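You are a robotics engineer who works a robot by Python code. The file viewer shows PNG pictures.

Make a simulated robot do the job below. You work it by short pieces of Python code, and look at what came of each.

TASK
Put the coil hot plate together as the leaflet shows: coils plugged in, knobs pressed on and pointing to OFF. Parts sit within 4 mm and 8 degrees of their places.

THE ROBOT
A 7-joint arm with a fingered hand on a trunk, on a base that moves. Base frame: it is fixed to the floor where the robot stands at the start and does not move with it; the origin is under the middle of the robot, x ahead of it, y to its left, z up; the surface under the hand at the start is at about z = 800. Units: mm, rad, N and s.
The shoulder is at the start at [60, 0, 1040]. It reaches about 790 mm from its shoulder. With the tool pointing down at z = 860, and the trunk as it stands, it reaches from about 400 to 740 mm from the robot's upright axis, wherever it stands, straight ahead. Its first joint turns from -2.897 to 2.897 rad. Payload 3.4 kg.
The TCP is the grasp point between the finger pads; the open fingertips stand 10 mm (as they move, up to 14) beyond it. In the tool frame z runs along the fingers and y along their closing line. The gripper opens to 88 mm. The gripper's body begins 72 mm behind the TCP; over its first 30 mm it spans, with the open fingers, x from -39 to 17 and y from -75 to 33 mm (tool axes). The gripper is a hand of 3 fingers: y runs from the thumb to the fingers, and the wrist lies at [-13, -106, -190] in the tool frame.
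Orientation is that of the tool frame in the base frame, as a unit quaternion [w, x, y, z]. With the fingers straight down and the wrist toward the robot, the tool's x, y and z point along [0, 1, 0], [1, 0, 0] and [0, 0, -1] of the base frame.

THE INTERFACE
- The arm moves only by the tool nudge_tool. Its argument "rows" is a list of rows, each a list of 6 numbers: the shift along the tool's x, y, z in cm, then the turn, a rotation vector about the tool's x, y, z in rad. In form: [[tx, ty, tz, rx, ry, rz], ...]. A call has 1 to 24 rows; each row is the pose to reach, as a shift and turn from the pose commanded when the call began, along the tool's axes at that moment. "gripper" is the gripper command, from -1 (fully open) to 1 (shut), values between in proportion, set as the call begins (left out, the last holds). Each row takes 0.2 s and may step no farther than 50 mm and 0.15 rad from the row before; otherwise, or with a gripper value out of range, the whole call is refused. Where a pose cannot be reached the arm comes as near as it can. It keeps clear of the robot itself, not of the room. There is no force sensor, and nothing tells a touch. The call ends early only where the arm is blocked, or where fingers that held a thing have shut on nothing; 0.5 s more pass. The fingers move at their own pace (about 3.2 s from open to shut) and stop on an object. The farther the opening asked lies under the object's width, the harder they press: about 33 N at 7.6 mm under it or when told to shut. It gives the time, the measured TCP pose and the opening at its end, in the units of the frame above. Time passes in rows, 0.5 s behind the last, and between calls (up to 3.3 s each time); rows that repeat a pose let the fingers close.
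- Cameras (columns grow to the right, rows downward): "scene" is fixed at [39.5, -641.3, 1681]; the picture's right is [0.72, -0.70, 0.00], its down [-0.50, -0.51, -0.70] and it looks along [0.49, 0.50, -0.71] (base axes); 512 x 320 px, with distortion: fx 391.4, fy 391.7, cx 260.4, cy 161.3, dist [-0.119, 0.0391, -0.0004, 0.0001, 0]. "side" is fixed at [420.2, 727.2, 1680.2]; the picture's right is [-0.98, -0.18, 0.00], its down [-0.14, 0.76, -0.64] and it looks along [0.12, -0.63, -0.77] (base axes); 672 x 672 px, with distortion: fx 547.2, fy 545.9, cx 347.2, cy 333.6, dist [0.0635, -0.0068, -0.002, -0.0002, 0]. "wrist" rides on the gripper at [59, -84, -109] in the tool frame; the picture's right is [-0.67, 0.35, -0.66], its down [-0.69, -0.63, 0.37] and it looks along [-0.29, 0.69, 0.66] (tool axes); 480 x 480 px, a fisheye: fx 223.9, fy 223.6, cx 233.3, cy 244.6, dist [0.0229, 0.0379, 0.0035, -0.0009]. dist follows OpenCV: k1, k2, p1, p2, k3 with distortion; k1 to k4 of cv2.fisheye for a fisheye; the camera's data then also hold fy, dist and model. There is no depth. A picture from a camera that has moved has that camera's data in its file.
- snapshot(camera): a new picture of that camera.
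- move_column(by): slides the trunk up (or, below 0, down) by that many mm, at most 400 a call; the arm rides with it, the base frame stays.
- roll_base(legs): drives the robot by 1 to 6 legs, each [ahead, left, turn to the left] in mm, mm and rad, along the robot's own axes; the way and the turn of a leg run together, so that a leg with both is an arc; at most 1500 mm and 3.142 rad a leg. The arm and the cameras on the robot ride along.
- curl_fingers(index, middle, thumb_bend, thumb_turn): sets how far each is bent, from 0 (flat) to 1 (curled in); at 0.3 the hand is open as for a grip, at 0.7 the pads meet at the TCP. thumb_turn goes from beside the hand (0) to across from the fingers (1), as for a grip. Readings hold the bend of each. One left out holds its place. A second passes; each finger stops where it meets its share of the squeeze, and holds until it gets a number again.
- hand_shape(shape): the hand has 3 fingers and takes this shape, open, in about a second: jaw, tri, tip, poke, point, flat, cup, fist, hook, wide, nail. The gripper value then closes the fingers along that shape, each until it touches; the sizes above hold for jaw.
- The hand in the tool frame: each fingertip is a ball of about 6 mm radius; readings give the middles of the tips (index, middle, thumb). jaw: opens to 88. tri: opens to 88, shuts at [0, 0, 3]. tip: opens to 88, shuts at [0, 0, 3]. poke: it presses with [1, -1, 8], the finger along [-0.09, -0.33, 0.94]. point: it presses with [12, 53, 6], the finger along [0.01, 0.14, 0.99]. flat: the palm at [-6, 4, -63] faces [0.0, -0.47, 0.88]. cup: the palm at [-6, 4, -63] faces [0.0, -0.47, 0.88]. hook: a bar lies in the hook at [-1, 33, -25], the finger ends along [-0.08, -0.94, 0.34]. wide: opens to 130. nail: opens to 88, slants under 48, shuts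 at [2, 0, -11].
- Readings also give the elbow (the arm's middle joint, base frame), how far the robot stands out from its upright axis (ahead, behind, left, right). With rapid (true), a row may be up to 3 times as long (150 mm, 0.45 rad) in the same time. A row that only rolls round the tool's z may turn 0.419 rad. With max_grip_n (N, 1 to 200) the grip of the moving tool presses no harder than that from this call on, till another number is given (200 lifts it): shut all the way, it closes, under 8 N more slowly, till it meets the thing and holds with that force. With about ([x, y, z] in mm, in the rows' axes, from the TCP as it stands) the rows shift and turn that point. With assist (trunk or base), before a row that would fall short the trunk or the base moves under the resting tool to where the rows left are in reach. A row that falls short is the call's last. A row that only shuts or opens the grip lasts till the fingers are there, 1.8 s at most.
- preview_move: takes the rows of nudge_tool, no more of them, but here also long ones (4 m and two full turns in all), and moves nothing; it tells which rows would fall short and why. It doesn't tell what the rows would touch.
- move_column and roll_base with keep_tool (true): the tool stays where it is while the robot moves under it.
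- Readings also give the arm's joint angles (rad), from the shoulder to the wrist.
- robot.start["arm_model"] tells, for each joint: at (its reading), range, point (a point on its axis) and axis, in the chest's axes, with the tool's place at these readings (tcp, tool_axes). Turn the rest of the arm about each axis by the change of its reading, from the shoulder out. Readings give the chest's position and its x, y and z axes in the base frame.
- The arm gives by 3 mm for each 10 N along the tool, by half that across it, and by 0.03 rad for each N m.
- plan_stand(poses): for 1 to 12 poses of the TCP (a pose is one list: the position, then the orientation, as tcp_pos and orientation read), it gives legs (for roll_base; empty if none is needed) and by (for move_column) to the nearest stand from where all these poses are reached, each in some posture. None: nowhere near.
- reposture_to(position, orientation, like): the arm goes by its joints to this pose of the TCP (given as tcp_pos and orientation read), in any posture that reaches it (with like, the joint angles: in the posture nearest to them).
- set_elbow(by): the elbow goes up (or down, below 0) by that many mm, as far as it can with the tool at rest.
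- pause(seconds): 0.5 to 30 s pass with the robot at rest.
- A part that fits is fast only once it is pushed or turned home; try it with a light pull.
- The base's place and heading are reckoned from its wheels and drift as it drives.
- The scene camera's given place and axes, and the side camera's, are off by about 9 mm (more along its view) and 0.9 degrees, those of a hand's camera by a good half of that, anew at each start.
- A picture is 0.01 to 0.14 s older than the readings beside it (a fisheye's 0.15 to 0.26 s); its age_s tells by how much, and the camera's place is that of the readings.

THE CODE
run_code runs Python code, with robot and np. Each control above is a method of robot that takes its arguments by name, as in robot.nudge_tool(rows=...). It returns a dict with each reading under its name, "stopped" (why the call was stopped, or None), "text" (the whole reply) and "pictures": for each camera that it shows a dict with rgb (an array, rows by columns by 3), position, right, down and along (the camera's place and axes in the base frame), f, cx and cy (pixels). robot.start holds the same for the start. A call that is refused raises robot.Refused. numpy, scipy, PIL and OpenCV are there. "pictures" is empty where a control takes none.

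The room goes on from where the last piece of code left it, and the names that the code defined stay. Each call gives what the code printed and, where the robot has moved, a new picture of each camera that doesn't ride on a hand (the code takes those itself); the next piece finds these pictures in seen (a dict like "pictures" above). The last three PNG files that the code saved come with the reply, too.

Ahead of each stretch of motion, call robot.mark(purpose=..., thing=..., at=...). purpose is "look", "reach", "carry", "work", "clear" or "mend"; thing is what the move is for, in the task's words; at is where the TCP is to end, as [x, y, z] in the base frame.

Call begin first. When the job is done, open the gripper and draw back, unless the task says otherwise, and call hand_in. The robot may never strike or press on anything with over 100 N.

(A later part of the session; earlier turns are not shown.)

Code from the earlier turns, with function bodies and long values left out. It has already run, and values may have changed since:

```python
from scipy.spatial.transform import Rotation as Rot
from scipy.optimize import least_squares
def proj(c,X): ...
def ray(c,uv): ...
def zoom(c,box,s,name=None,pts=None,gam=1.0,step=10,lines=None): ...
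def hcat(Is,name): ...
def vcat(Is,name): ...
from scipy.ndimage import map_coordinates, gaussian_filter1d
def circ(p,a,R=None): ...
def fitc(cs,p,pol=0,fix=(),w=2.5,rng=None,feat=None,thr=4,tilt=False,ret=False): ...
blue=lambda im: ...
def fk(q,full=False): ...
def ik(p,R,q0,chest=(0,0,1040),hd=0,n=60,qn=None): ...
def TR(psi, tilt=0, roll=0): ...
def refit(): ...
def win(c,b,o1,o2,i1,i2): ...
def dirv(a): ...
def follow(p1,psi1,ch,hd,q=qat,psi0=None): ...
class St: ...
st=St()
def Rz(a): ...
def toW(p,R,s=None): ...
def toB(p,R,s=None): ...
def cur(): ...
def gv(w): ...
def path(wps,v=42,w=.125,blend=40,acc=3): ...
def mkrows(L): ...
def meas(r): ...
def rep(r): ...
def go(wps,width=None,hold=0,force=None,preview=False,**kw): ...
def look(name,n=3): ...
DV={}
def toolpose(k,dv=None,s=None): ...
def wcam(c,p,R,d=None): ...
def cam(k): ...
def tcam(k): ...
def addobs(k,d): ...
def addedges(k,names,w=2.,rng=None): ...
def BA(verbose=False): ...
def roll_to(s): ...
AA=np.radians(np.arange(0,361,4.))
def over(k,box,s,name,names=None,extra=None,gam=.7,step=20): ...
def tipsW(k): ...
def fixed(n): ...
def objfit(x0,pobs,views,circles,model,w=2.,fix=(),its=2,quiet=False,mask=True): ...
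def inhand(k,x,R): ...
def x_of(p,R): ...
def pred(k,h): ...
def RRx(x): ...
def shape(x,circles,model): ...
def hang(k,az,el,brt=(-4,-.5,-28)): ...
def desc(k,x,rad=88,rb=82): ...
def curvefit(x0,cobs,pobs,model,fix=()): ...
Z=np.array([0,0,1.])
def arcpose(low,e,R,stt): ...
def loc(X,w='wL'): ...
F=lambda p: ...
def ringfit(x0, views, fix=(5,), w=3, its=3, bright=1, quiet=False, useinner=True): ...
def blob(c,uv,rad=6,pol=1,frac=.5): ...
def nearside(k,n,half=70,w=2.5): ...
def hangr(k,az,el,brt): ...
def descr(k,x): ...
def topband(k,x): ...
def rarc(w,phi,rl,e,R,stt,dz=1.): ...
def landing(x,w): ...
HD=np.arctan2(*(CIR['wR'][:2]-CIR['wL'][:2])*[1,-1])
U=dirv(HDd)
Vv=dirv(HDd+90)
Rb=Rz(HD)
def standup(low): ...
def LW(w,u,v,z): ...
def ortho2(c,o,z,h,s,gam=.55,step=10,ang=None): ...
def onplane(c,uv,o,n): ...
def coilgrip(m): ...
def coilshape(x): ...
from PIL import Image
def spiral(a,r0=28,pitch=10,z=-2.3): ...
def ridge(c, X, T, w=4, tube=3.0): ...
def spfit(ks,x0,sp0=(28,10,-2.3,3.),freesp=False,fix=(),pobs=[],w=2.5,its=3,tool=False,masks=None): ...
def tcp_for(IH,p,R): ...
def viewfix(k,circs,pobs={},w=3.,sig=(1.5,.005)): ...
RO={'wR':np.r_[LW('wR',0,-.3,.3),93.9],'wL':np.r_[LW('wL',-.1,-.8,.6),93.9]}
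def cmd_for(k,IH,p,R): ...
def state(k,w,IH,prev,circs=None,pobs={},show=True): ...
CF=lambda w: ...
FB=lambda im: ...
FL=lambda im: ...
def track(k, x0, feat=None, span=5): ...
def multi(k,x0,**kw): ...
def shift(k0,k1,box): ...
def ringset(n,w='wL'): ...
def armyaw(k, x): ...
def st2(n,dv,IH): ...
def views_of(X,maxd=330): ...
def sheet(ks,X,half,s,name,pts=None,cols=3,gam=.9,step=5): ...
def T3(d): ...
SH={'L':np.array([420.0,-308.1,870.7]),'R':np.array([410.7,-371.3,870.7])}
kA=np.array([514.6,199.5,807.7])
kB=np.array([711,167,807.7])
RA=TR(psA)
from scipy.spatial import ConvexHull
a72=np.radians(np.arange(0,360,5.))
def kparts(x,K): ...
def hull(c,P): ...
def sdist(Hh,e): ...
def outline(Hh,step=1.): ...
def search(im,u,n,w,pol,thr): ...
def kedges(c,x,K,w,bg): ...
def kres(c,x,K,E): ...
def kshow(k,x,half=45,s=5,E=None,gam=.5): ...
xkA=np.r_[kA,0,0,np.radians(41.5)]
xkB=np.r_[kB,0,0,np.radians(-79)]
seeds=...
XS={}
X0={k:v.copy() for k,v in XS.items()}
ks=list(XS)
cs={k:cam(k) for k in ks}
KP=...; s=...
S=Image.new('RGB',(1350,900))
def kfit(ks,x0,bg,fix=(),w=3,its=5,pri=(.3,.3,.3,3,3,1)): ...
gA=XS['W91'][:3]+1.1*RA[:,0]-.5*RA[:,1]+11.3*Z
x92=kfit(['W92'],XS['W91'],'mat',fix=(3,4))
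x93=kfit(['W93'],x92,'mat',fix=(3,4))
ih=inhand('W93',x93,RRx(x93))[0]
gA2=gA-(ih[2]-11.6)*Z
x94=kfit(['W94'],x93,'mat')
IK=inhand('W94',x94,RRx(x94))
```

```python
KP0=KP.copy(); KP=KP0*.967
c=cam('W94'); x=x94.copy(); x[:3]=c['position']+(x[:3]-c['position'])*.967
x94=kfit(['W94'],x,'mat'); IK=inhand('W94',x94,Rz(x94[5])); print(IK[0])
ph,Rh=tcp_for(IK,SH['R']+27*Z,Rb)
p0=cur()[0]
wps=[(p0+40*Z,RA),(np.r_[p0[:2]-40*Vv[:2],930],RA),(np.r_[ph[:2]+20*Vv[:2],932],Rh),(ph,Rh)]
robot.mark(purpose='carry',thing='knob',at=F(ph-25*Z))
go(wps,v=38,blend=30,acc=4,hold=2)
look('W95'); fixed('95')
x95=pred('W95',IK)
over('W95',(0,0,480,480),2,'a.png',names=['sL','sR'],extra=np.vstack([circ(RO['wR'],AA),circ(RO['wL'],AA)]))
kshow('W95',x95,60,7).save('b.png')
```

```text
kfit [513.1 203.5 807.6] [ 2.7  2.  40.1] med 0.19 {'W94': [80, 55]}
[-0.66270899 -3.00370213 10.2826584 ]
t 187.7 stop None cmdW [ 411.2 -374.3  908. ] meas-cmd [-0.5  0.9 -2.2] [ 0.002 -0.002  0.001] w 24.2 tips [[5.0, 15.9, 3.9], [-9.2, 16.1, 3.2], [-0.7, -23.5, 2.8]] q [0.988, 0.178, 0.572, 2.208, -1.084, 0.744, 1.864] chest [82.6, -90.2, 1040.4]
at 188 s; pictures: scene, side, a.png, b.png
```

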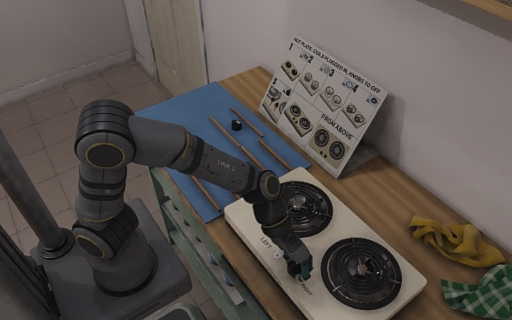

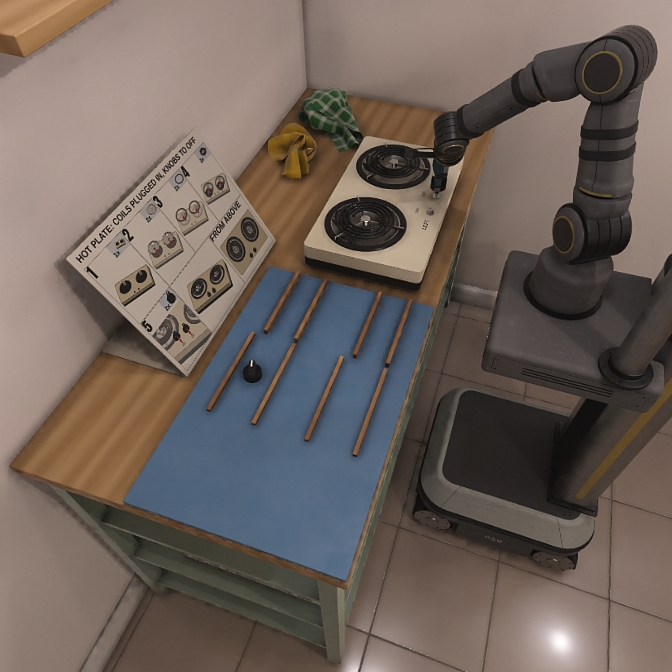

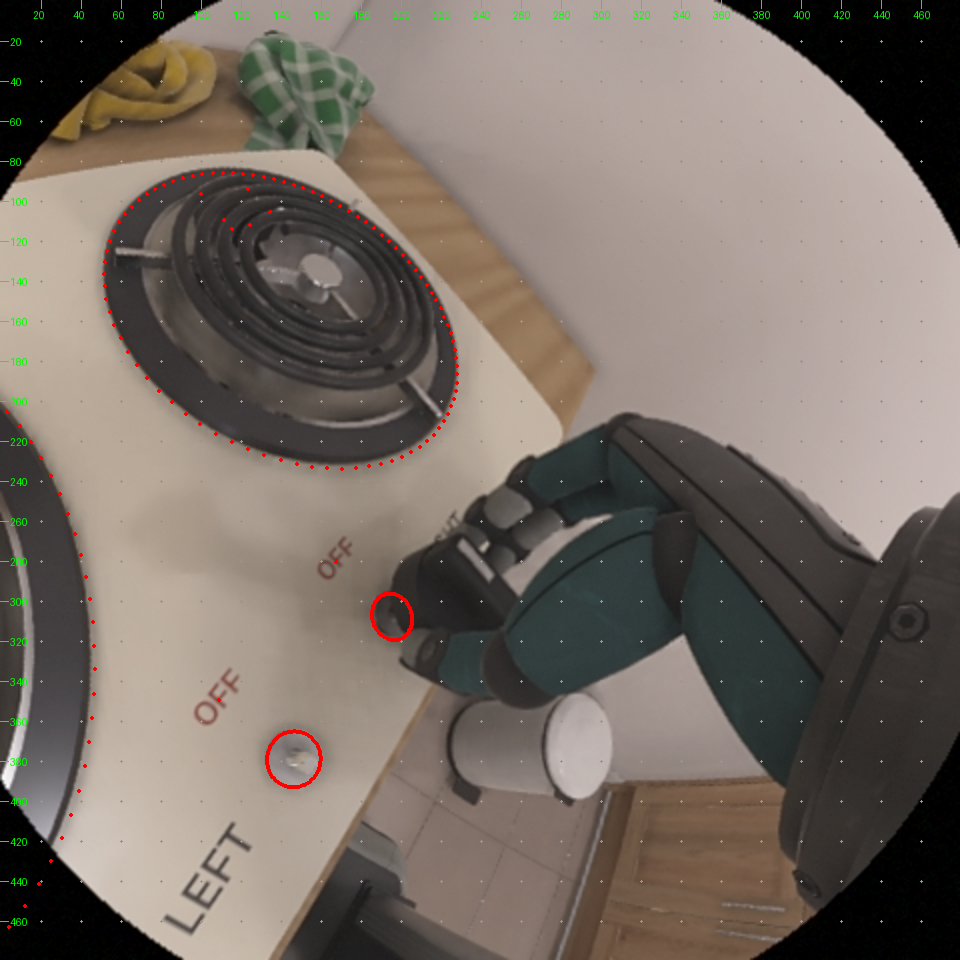

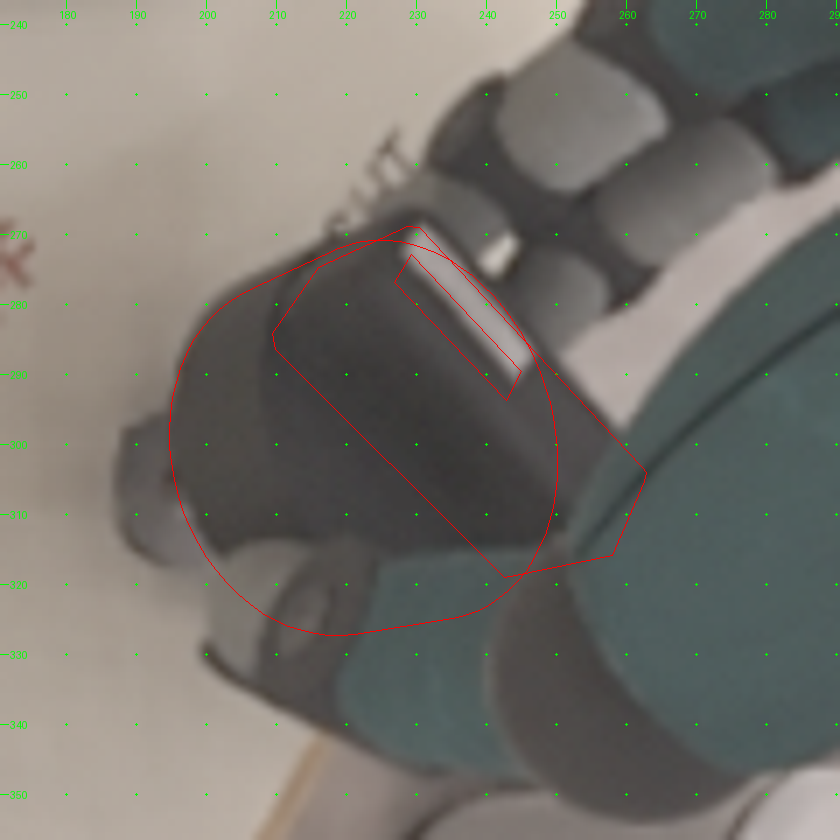

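```python
look('W96'); fixed('96')
ringset('90','wR'); ringset('90','wL')
COL={s:np.r_[SH[s]+1.8*Z,9.] for s in SH}
print(fitc([cam('W37'),cam('W38'),cam('W39'),cam('W30')],COL['L'],0,fix=(2,),feat=lambda im:im[...,2]-.8*im[...,0],thr=1))
DV['W96']=np.array([0,0,-2,0,0,0.])
viewfix('W96',[(RO['wR'],1,(0,360)),(RO['wL'],1,(140,280)),(COL['L'],0,(0,360)),(COL['R'],1,(-30,100))],sig=(2,.004))
x96=kfit(['W96'],pred('W96',(IK[0],Rot.from_rotvec([.08,0,0]).as_matrix()@IK[1])),'plate'); print((x96[:3]-SH['R'])@Rb, inhand('W96',x96,RRx(x96))[0]); T=(tipsW('W96')-x96[:3])@RRx(x96); print(T,np.hypot(T[:,0],T[:,1]))
over('W96',(0,60,300,440),2.8,'a.png',names=[],extra=np.vstack([circ(RO['wR'],AA),circ(RO['wL'],AA),circ(COL['L'],AA[::5]),circ(COL['R'],AA[::5])]))
kshow('W96',x96,50,8,E=kedges(cam('W96'),x96,KP,1.5,'plate'),gam=.4).save('b.png')
hcat([kshow('C96',x96,20,14),kshow('S96',x96,20,14)],'c.png')
```

```text
[ 527.86 -475.41  871.03   93.9 ] med 0.2 [119]
[ 528.17 -474.65  871.03   93.9 ] med 0.11 [120]
ring [ 1.  -0.3  0.3]
[ 560.8  -244.88  871.34   93.9 ] med 0.19 [120]
[ 561.24 -243.6   871.34   93.9 ] med 0.1 [120]
ring [ 0.3 -0.9  0.6]
[ 420.17 -308.64  872.5     8.96] med 0.31 [117, 111, 110, 65]
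[ 420.17446405 -308.64367913  872.5           8.95958463    0.            0.        ]
dv [-0.8 -0.2 -0.5] [0.0114 0.0021 0.0011] pts [] med 0.31 [120, 28, 99, 44]
kfit [ 411.1 -371.5  898.2] [  3.5  -1.2 -11.8] med 0.21 {'W96': [79, 55]}
[ 0.41047228 -0.14588386 27.5194685 ] [ 0.60549437 -2.86969311  9.33870455]
[[  7.16288561 -17.6157699    6.2904918 ]
 [ -6.84527284 -19.85316962   7.25772458]
 [ -4.25352865  20.53043302   5.52062939]] [19.01636872 21.00014534 20.96642998]
at 188 s; pictures: a.png, b.png, c.png
```

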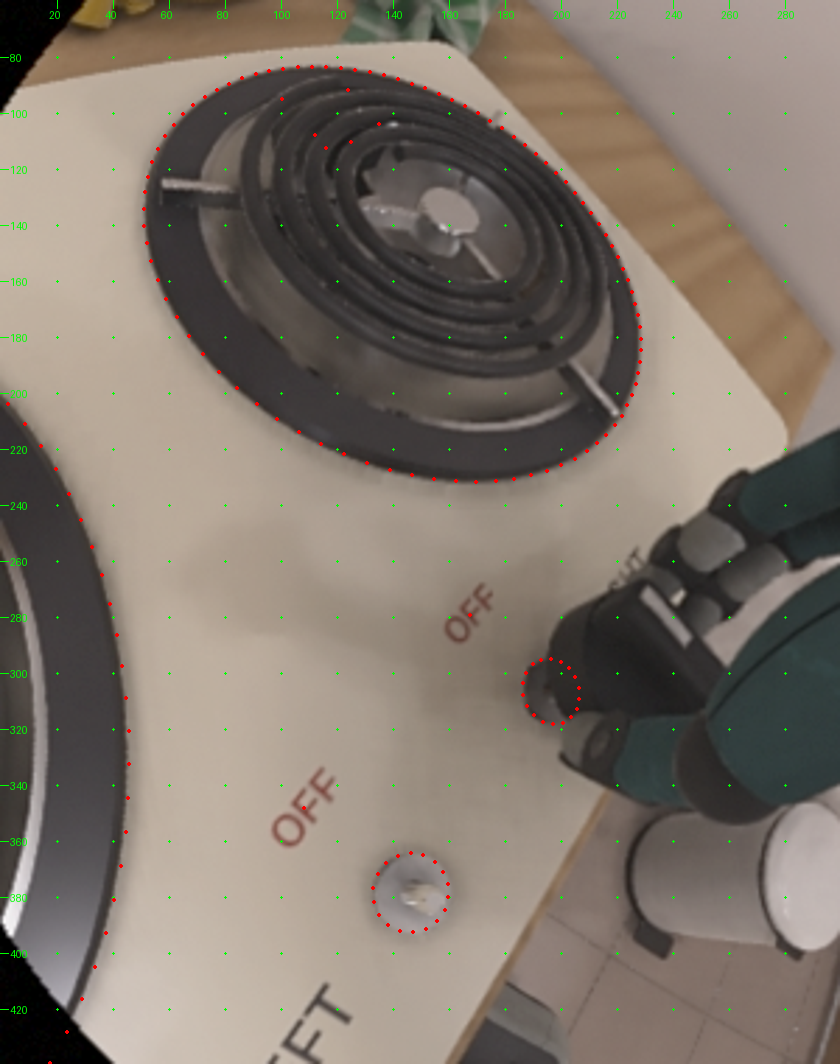

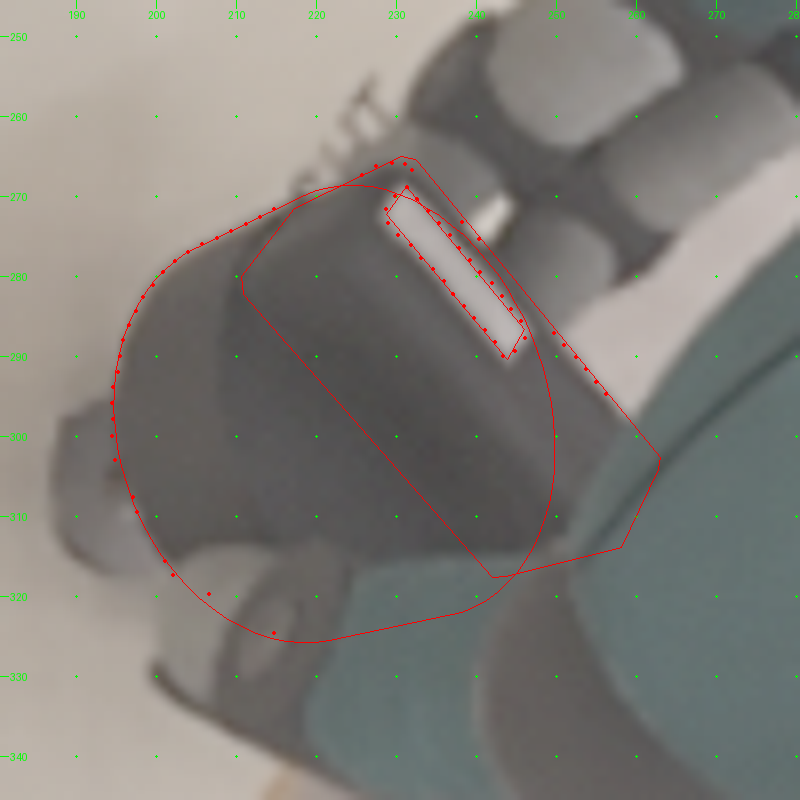

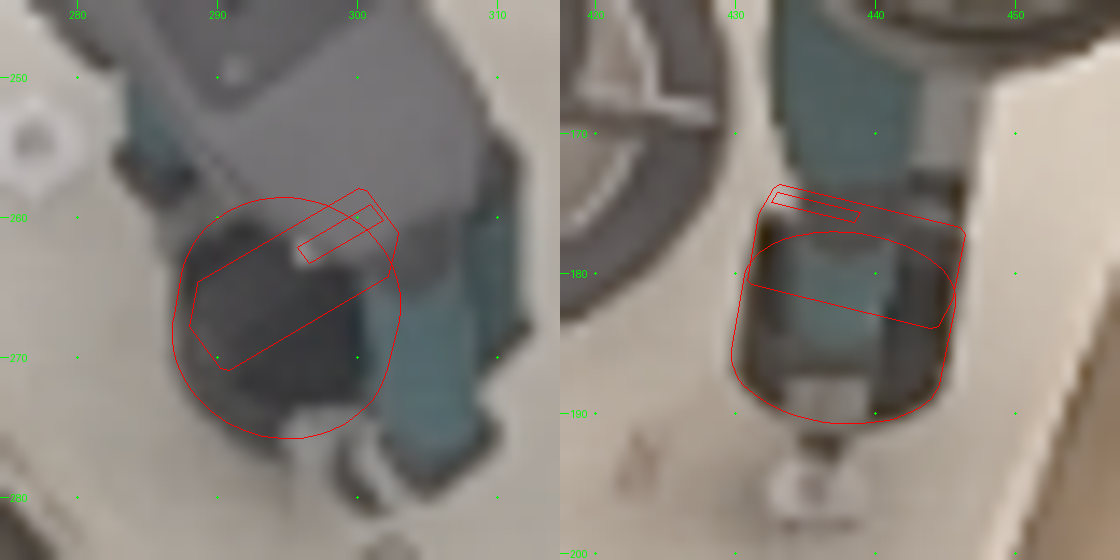

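```python
for k,x in(('W93',x93),('W91',XS['W91'])):
    c=cam(k); y=x.copy(); y[:3]=c['position']+(y[:3]-c['position'])*.967
    y=kfit([k],y,'mat'); print(inhand(k,y,RRx(y))[0].round(1),inhand(k,y,RRx(y))[1].round(3))
print(inhand('W94',x94,RRx(x94))[1].round(3)); print(inhand('W96',x96,RRx(x96))[1].round(3))
```

```text
kfit [513.7 203.9 810.1] [ 0.4  0.7 39.4] med 0.2 {'W93': [107, 56]}
[ 0.  -2.8 10.8] [[ 0.995  0.097  0.003]
 [ 0.097 -0.995  0.014]
 [ 0.005 -0.014 -1.   ]]
kfit [514.8 203.9 814.8] [-0.4  0.2 39.4] med 0.1 {'W91': [129, 50]}
[ 3.2 -3.  39.4] [[ 0.995  0.097  0.008]
 [ 0.097 -0.995 -0.002]
 [ 0.007  0.002 -1.   ]]
[[ 0.996  0.084 -0.009]
 [ 0.085 -0.995  0.058]
 [-0.004 -0.059 -0.998]]
[[ 0.989  0.146 -0.018]
 [ 0.147 -0.988  0.05 ]
 [-0.011 -0.052 -0.999]]
at 188 s; pictures: none, as the robot has not moved
```

```python
SH['L'][:2]=[420.1,-308.4]; COL['L'][:2]=SH['L'][:2]
IK=inhand('W96',x96,RRx(x96))
w1=cmd_for('W96',IK,SH['R']+17.5*Z,Rb)
robot.mark(purpose='carry',thing='knob',at=F(w1[0]-15.5*Z))
go([w1],v=4,w=.04,acc=1,hold=2)
CK={'R':[(RO['wR'],1,(0,360)),(RO['wL'],1,(140,280)),(COL['L'],0,(0,360))]}
def kst(n,s,prev,IK,ddv=(0,0,0),fix=()):
    k='W'+n; look(k); fixed(n); DV[k]=DV[prev]+np.r_[ddv,0,0,0]; viewfix(k,CK[s],sig=(2,.006),w=3.5)
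    x=kfit([k],pred(k,IK),'plate',fix=fix); T=(tipsW(k)-x[:3])@RRx(x)
    print('KNOB',((x[:3]-SH[s])@Rb).round(1),'inhand',inhand(k,x,RRx(x))[0].round(1),'tips z',T[:,2].round(1),'r',np.hypot(T[:,0],T[:,1]).round(1))
    kshow(k,x,50,8,gam=.4).save('a.png'); hcat([kshow('C'+n,x,20,12),kshow('S'+n,x,20,12)],'b.png'); return x
x97=kst('97','R','W96',IK)
```

```text
t 189.5 stop None cmdW [ 411.1 -373.6  898.1] meas-cmd [-1.2  0.9 -1.7] [ 0.    -0.006 -0.   ] w 24.2 tips [[5.0, 15.9, 3.9], [-9.2, 16.1, 3.2], [-0.7, -23.5, 2.8]] q [1.018, 0.202, 0.628, 2.257, -1.265, 0.744, 1.993] chest [82.6, -90.2, 1040.8]
dv [-0.8 -0.9 -1. ] [ 0.0089 -0.0026  0.0023] pts [] med 0.39 [120, 27, 106]
kfit [ 411.  -371.2  888.4] [-0.  -0.3 -8.4] med 0.21 {'W97': [73, 56]}
KNOB [ 0.3  0.2 17.7] inhand [ 0.9 -3.6  8.6] tips z [5.6 6.6 4.7] r [19.7 21.8 20.2]
at 190 s; pictures: scene, side, a.png, b.png
```

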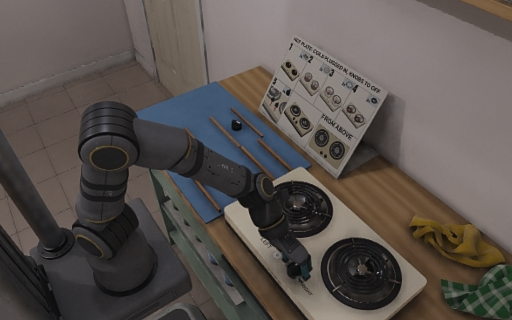

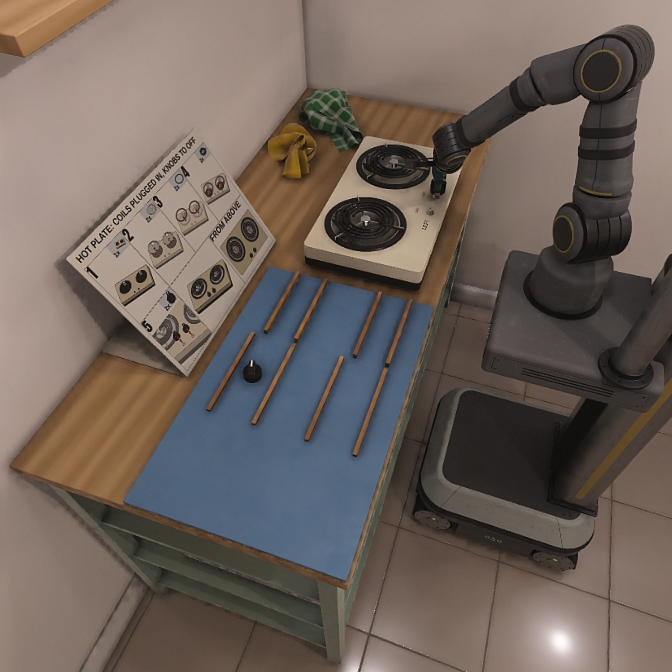

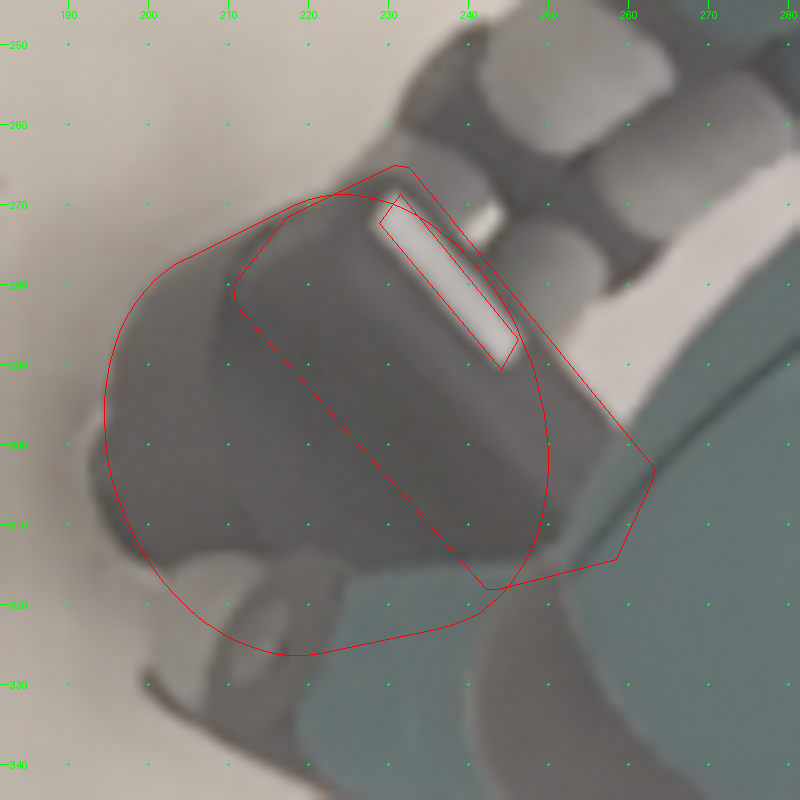

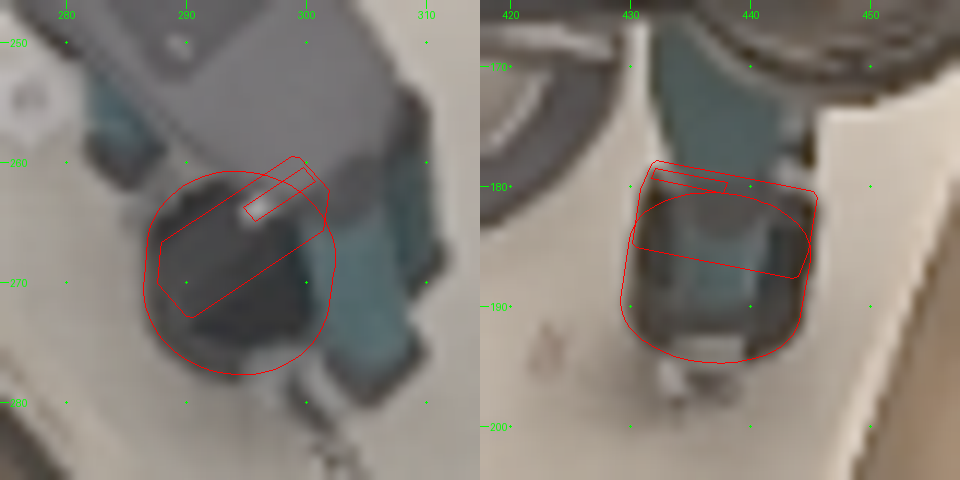

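```python
IK=inhand('W97',x97,RRx(x97)); pk,Rk=cur(); pk=pk-.2*U
robot.mark(purpose='work',thing='knob',at=F(pk-16*Z))
go([(pk-9*Z,Rk)],v=3,acc=1,hold=1)
x98=kst('98','R','W97',IK)
```

```text
t 190.7 stop None cmdW [ 410.9 -373.6  889.1] meas-cmd [ 0.4  1.1 -1.2] [ 0.001 -0.008  0.   ] w 24.3 tips [[5.0, 15.9, 3.9], [-9.2, 16.1, 3.2], [-0.7, -23.5, 2.8]] q [1.002, 0.236, 0.616, 2.262, -1.314, 0.745, 2.047] chest [82.7, -90.2, 1040.8]
dv [-0.3 -0.5 -0.1] [ 0.0107 -0.0043  0.002 ] pts [] med 0.4 [120, 27, 112]
kfit [ 411.2 -370.6  880.6] [-0.4 -0.2 -9.2] med 0.11 {'W98': [76, 56]}
KNOB [0.4 0.7 9.9] inhand [ 0.7 -3.8  8.3] tips z [5.2 6.1 4.6] r [20. 22. 20.]
at 191 s; pictures: scene, side, a.png, b.png
```

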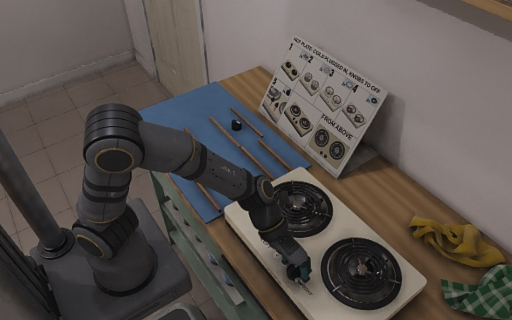

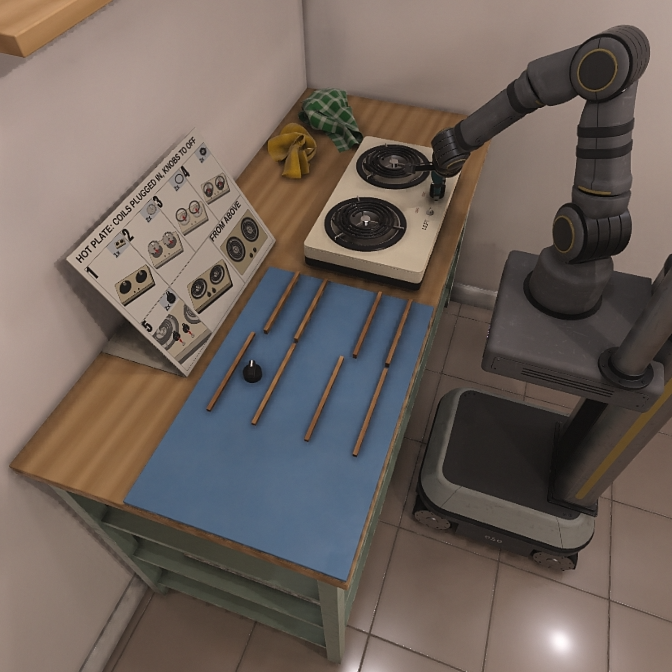

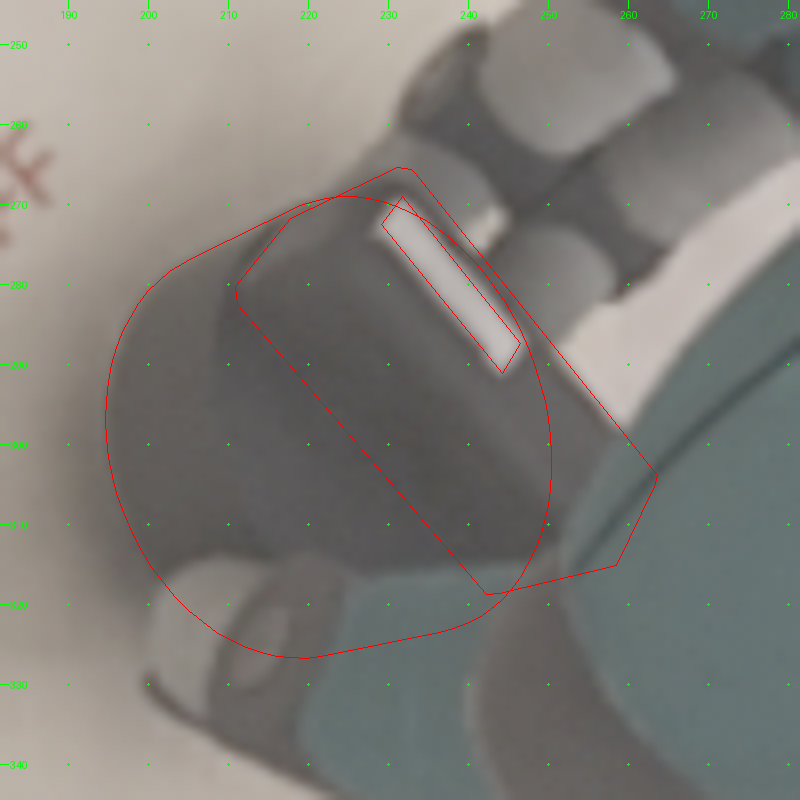

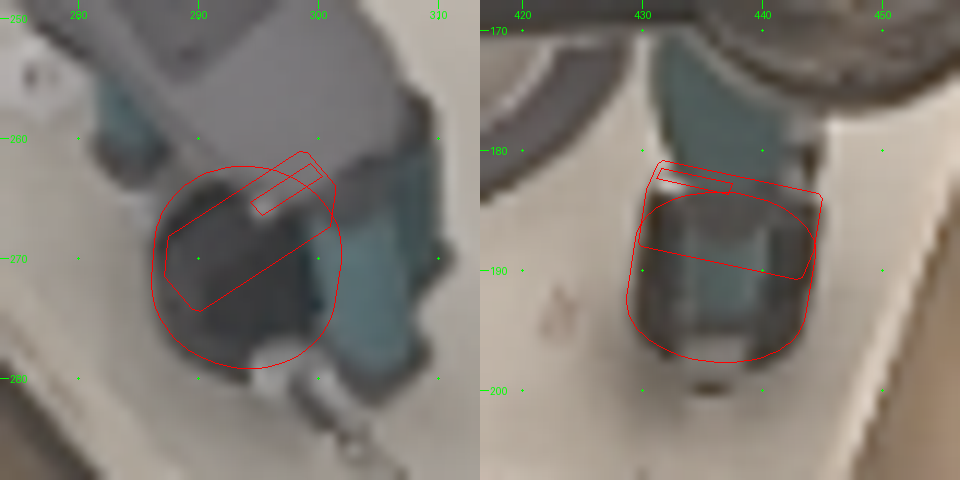

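```python
IK=inhand('W98',x98,RRx(x98)); pk=pk-.3*Vv
robot.mark(purpose='work',thing='knob',at=F(pk-19*Z))
go([(pk-19*Z,Rk)],v=3,acc=1,hold=2)
x99=kst('99','R','W98',IK,ddv=(0,0,2))
```

```text
t 192.3 stop None cmdW [ 410.9 -373.9  879.1] meas-cmd [ 1.4 -0.6  2.3] [ 0.005 -0.007 -0.002] w 25.0 tips [[5.8, 17.3, 2.9], [-9.2, 16.1, 3.2], [-0.6, -23.3, 1.8]] q [0.993, 0.262, 0.606, 2.258, -1.342, 0.747, 2.073] chest [82.2, -87.4, 1040.9]
dv [-0.1  0.2  1.5] [ 0.0161 -0.007   0.0002] pts [] med 0.5 [120, 27, 106]
kfit [ 411.5 -370.6  872.4] [ 2.5 -0.6 -7.3] med 0.2 {'W99': [89, 55]}
KNOB [0.6 0.8 1.7] inhand [ 0.7 -3.4  8.2] tips z [7.  6.9 4.6] r [20.8 21.3 20.4]
at 192 s; pictures: scene, side, a.png, b.png
```

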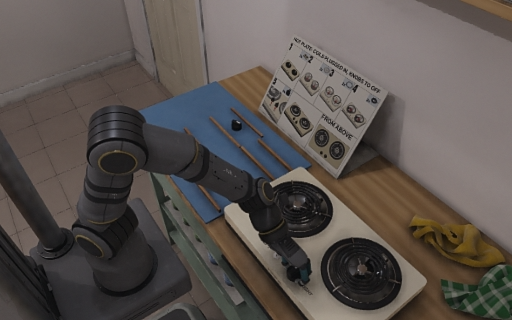

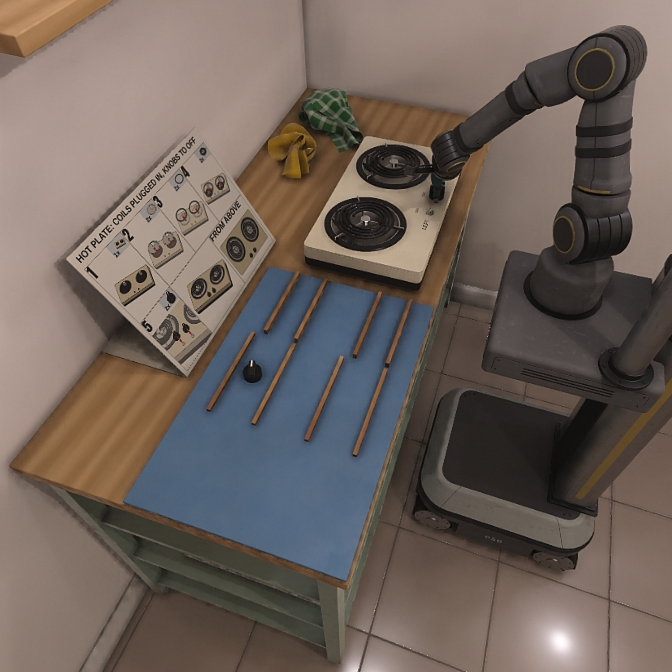

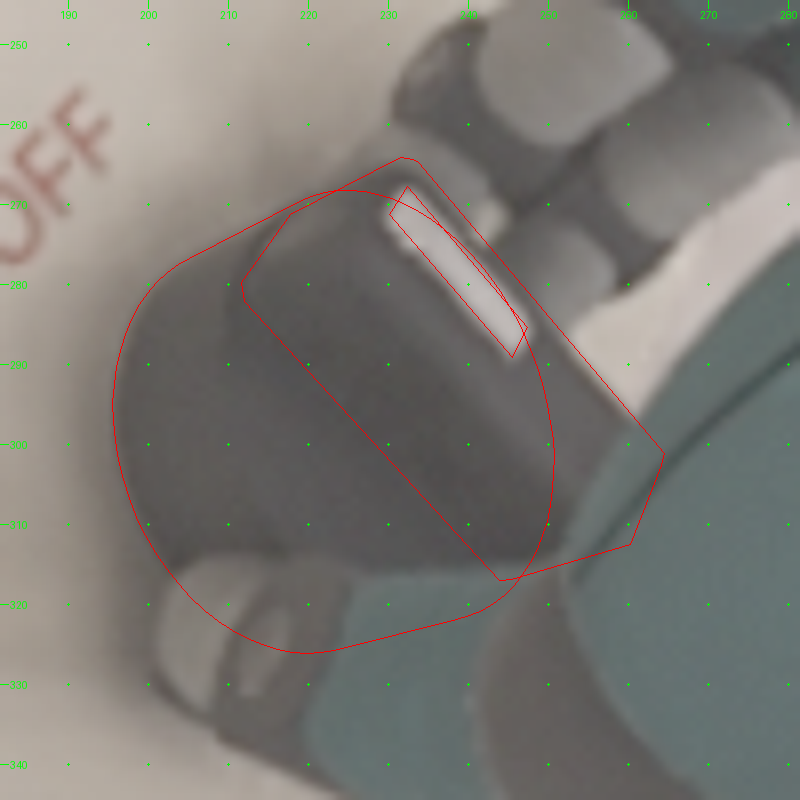

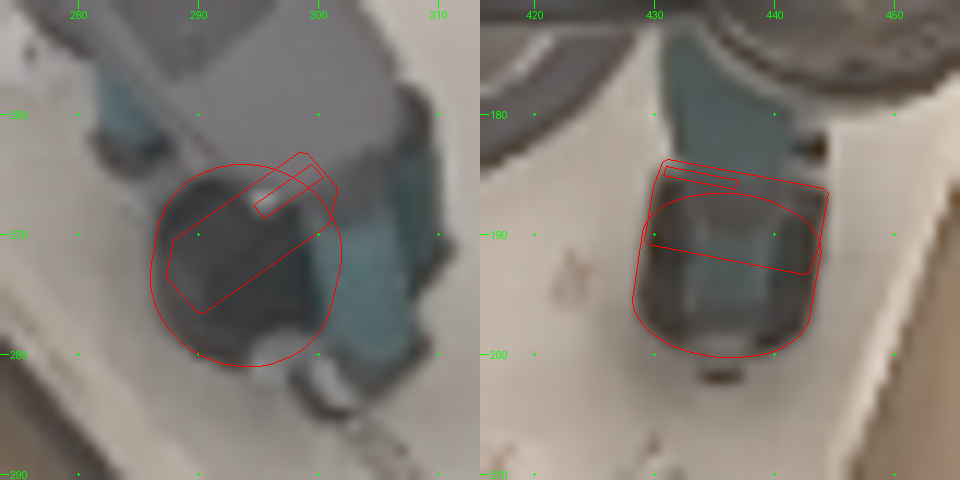

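```python
IK99=inhand('W99',x99,RRx(x99))
robot.mark(purpose='work',thing='knob',at=F(pk-12.5*Z))
go([(pk-12.5*Z,Rk)],v=2.5,acc=1,hold=2)
x100=kst('100','R','W99',IK99,ddv=(0,0,-4))
```

```text
t 193.4 stop None cmdW [ 410.9 -373.9  885.6] meas-cmd [-0.  -0.4 -5.2] [-0.    -0.002 -0.   ] w 23.7 tips [[5.8, 17.3, 2.9], [-9.2, 16.1, 3.2], [-0.6, -23.3, 1.8]] q [0.99, 0.257, 0.606, 2.26, -1.333, 0.754, 2.066] chest [82.2, -88.6, 1039.7]
dv [-0.2  0.  -4.3] [ 0.0127 -0.0007 -0.0021] pts [] med 0.4 [120, 26, 118]
kfit [ 411.6 -370.7  872.7] [ 1.4 -0.3 -7.9] med 0.2 {'W100': [91, 56]}
KNOB [0.8 0.8 2. ] inhand [ 1.  -3.6  8.5] tips z [7.1 7.  5.3] r [21.  21.7 20.2]
at 193 s; pictures: scene, side, a.png, b.png
```

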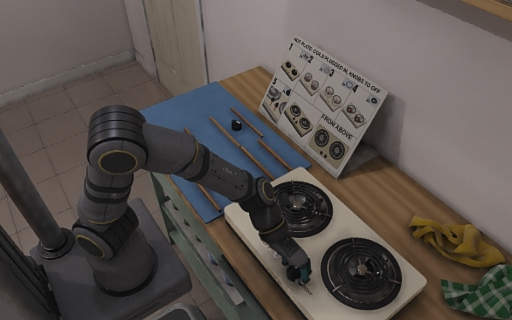

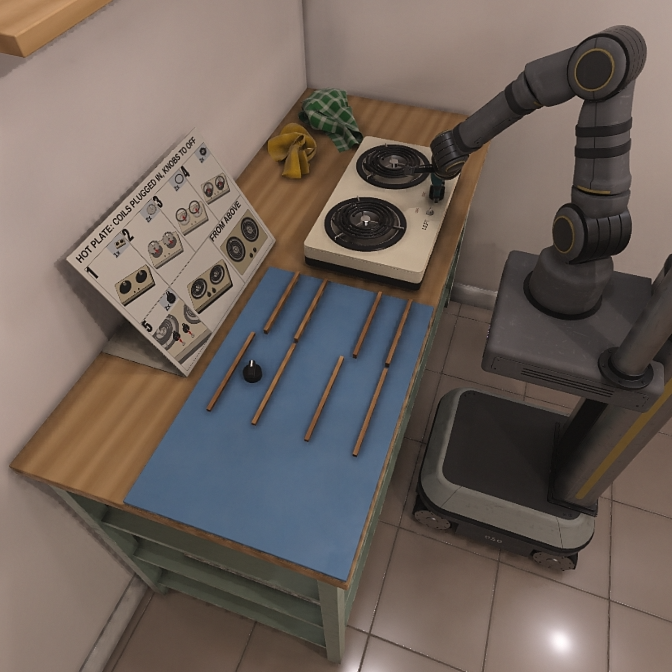

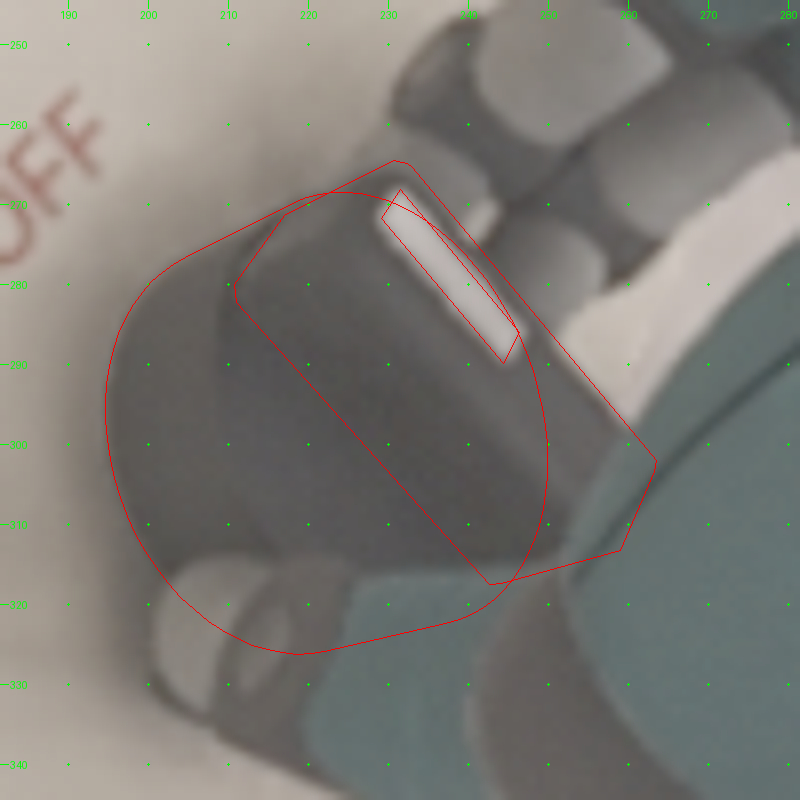

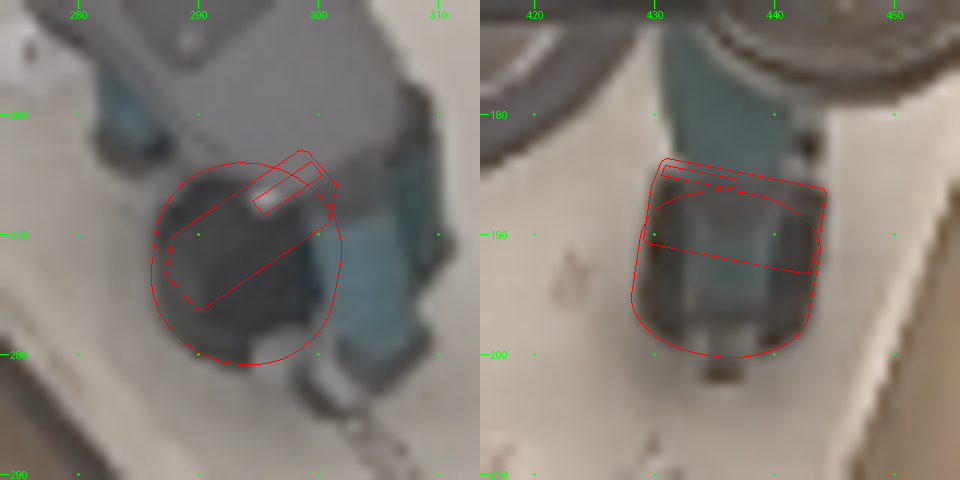

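```python
robot.mark(purpose='work',thing='knob',at=F(pk-11*Z))
go([(pk-11*Z,Rk)],v=2.5,acc=1,hold=2)
x101=kst('101','R','W100',IK99,ddv=(0,0,-.5))
```

```text
t 194.1 stop None cmdW [ 410.9 -373.9  887.1] meas-cmd [ 0.6 -0.7 -2.4] [-0.002 -0.004 -0.002] w 23.7 tips [[6.8, 16.4, 3.4], [-9.2, 16.1, 3.2], [-0.6, -23.3, 1.8]] q [0.993, 0.248, 0.606, 2.26, -1.328, 0.75, 2.058] chest [82.2, -88.3, 1039.9]
dv [ 0.2 -0.5 -4.4] [ 0.0103  0.0001 -0.0016] pts [] med 0.3 [120, 26, 119]
kfit [ 411.7 -371.1  873.7] [ 1.3 -0.7 -6.3] med 0.2 {'W101': [91, 55]}
KNOB [0.9 0.4 3. ] inhand [ 0.8 -3.8  8.8] tips z [6.8 7.4 5.6] r [20.7 21.7 20. ]
at 194 s; pictures: scene, side, a.png, b.png
```

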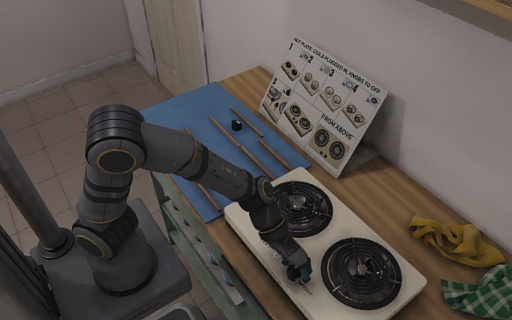

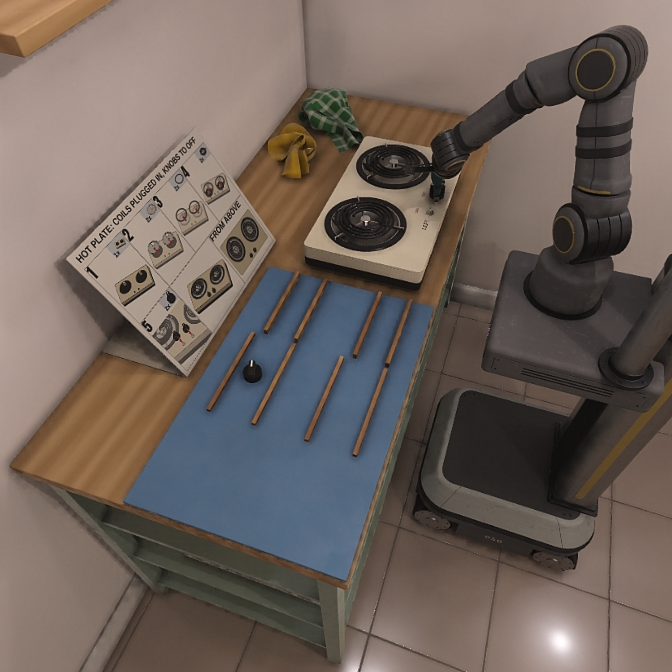

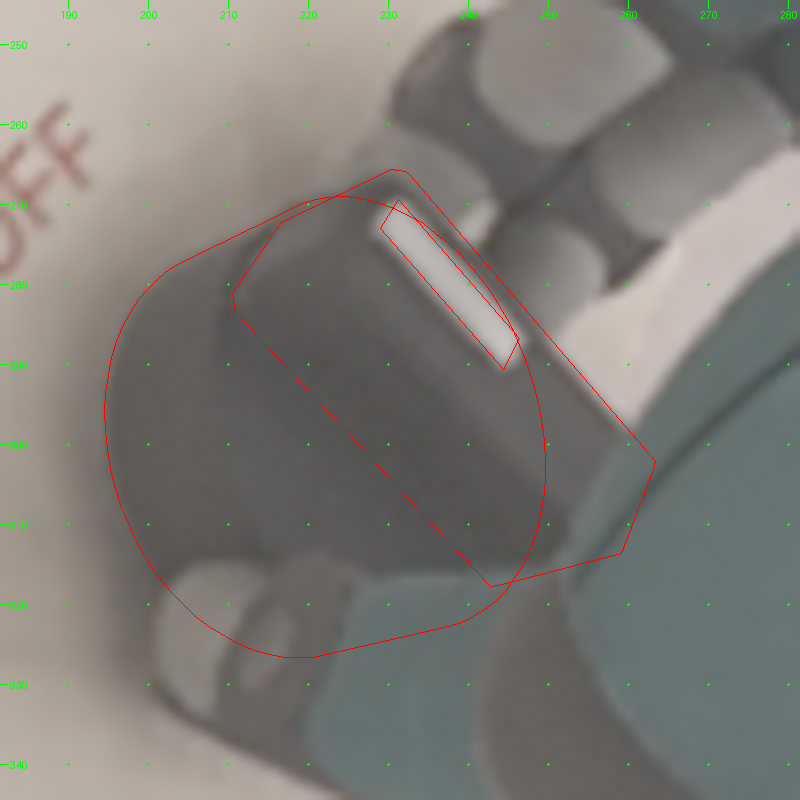

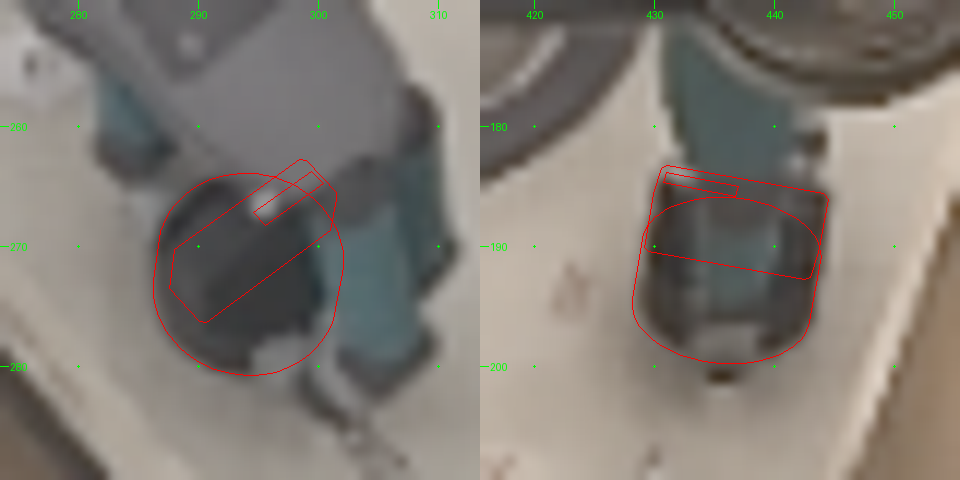

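```python
robot.mark(purpose='mend',thing='knob',at=F(pk-8*Z))
p,_=cur(); yk=Rk[:,1]*[1,1,0]
L=[toB(p-a*yk+b*Z,Rk) for a,b in((0,0),(0,0),(1,0),(2.5,1.5),(3,3))]
r=robot.nudge_tool(rows=mkrows(L),gripper=gv(40)); st.p,st.R=L[-1]; rep(r)
look('W102'); DV['W102']=DV['W101'].copy(); viewfix('W102',CK['R'],sig=(2,.006),w=3.5)
x102=kfit(['W102'],x101-[0,0,1.3,0,0,0],'plate'); print(((x102[:3]-SH['R'])@Rb).round(1),inhand('W102',x102,RRx(x102))[0].round(1))
kshow('W102',x102,50,8,gam=.4).save('a.png')
```

```text
t 196.5 stop None cmdW [ 410.9 -370.9  890.1] meas-cmd [ 0.4 -0.6 -0.9] [-0.002 -0.004 -0.002] w 39.7 tips [[5.6, 25.7, 2.8], [-9.8, 26.7, 2.7], [-0.1, -27.1, 3.3]] q [0.991, 0.229, 0.611, 2.267, -1.309, 0.75, 2.049] chest [82.1, -88.6, 1039.9]
dv [-0.5 -1.  -2.8] [ 0.0066 -0.0015  0.0002] pts [] med 0.41 [120, 27, 120]
kfit [ 411.6 -370.8  874.7] [ 1.7  0.  -6.6] med 0.2 {'W102': [108, 53]}
[0.8 0.7 4. ] [ 1.5 -1.8 12.5]
at 197 s; pictures: scene, side, a.png
```

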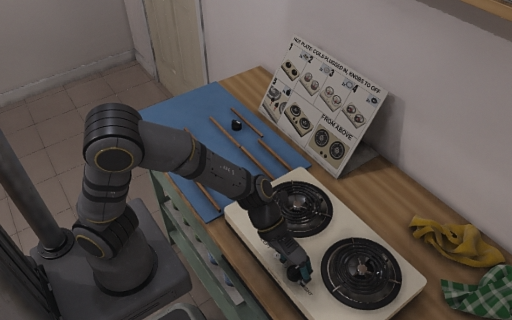

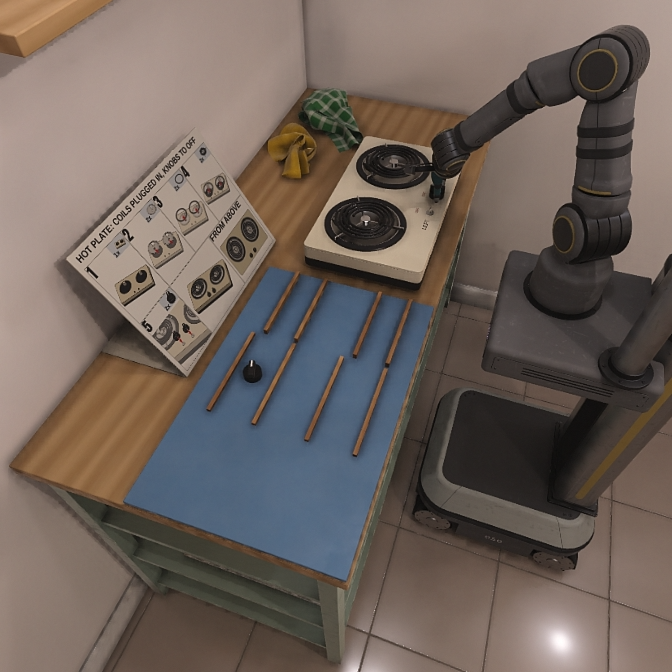

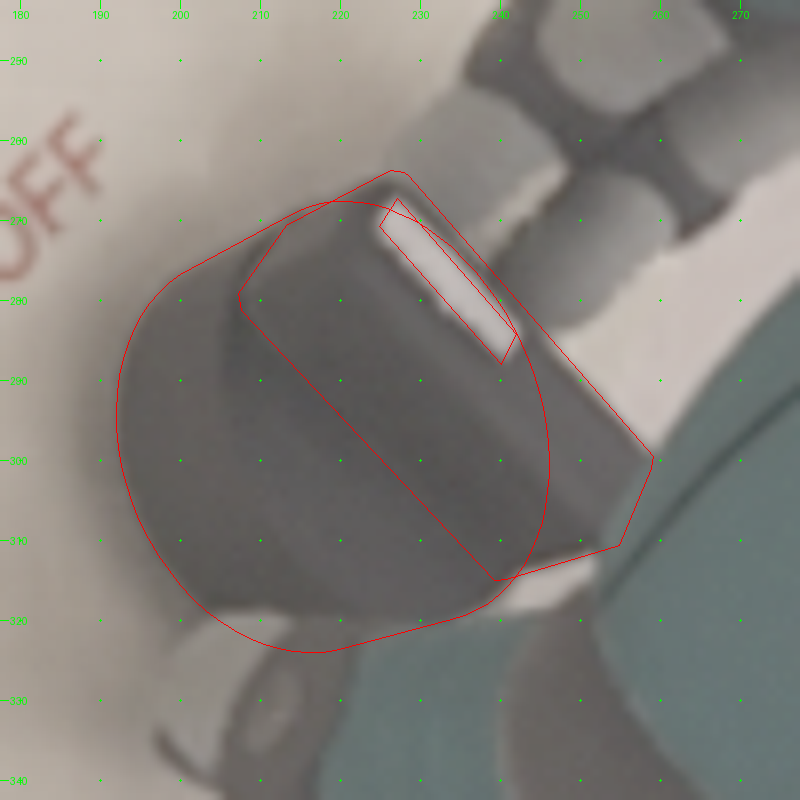

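```python
p,_=cur(); pk2=p+1.3*Rk[:,0]
robot.mark(purpose='reach',thing='knob',at=F(pk2))
go([(pk2,Rk)],width=0,force=25,v=3,acc=1,hold=3)
x103=kst('103','R','W102',inhand('W102',x102,RRx(x102)))
IK=inhand('W103',x103,RRx(x103))
if abs(IK[0][2]-12.5)<2.5:
    Rk2=Rz(np.clip(HD-x103[5],-.05,.05))@Rk
    robot.mark(purpose='work',thing='knob',at=F(pk2-9*Z))
    go([(pk2-9*Z,Rk2)],v=3,acc=1,hold=2)
    x104=kst('104','R','W103',IK,ddv=(0,0,5))
```

```text
t 198.0 stop None cmdW [ 412.2 -370.9  890.1] meas-cmd [ 0.4 -0.9 -2.6] [-0.002 -0.004 -0.002] w 26.6 tips [[6.3, 19.3, 3.5], [-9.8, 18.4, 3.5], [0.4, -20.9, 2.1]] q [0.99, 0.234, 0.611, 2.264, -1.309, 0.754, 2.049] chest [81.9, -88.6, 1039.9]
dv [-1.1 -1.1 -2.5] [ 0.0077 -0.001  -0.0004] pts [] med 0.41 [120, 28, 117]
kfit [ 411.9 -370.4  874.3] [ 2.9  0.5 -9.4] med 0.19 {'W103': [93, 54]}
KNOB [1.  1.  3.6] inhand [ 1.1 -2.1 13.2] tips z [11.9 11.9  9.1] r [21.  22.2 19.8]
t 199.1 stop None cmdW [ 412.2 -370.9  881.1] meas-cmd [ 2.9 -0.2  4.1] [-0.009 -0.009 -0.003] w 24.5 tips [[5.3, 19.1, 3.5], [-9.4, 18.5, 3.3], [-1.1, -19.3, 2.1]] q [0.983, 0.244, 0.604, 2.271, -1.347, 0.745, 2.073] chest [80.5, -88.6, 1041.1]
dv [-0.8 -0.8  3.6] [ 0.0032 -0.005  -0.006 ] pts [] med 0.4 [120, 28, 112]
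kfit [ 411.6 -370.1  873.1] [ 3.3 -0.2 -7.3] med 0.2 {'W104': [93, 54]}
KNOB [0.8 1.3 2.4] inhand [ 0.5 -2.1 11.5] tips z [10.3 10.7  7.3] r [20.7 21.8 18.3]
at 199 s; pictures: scene, side, a.png, b.png
```

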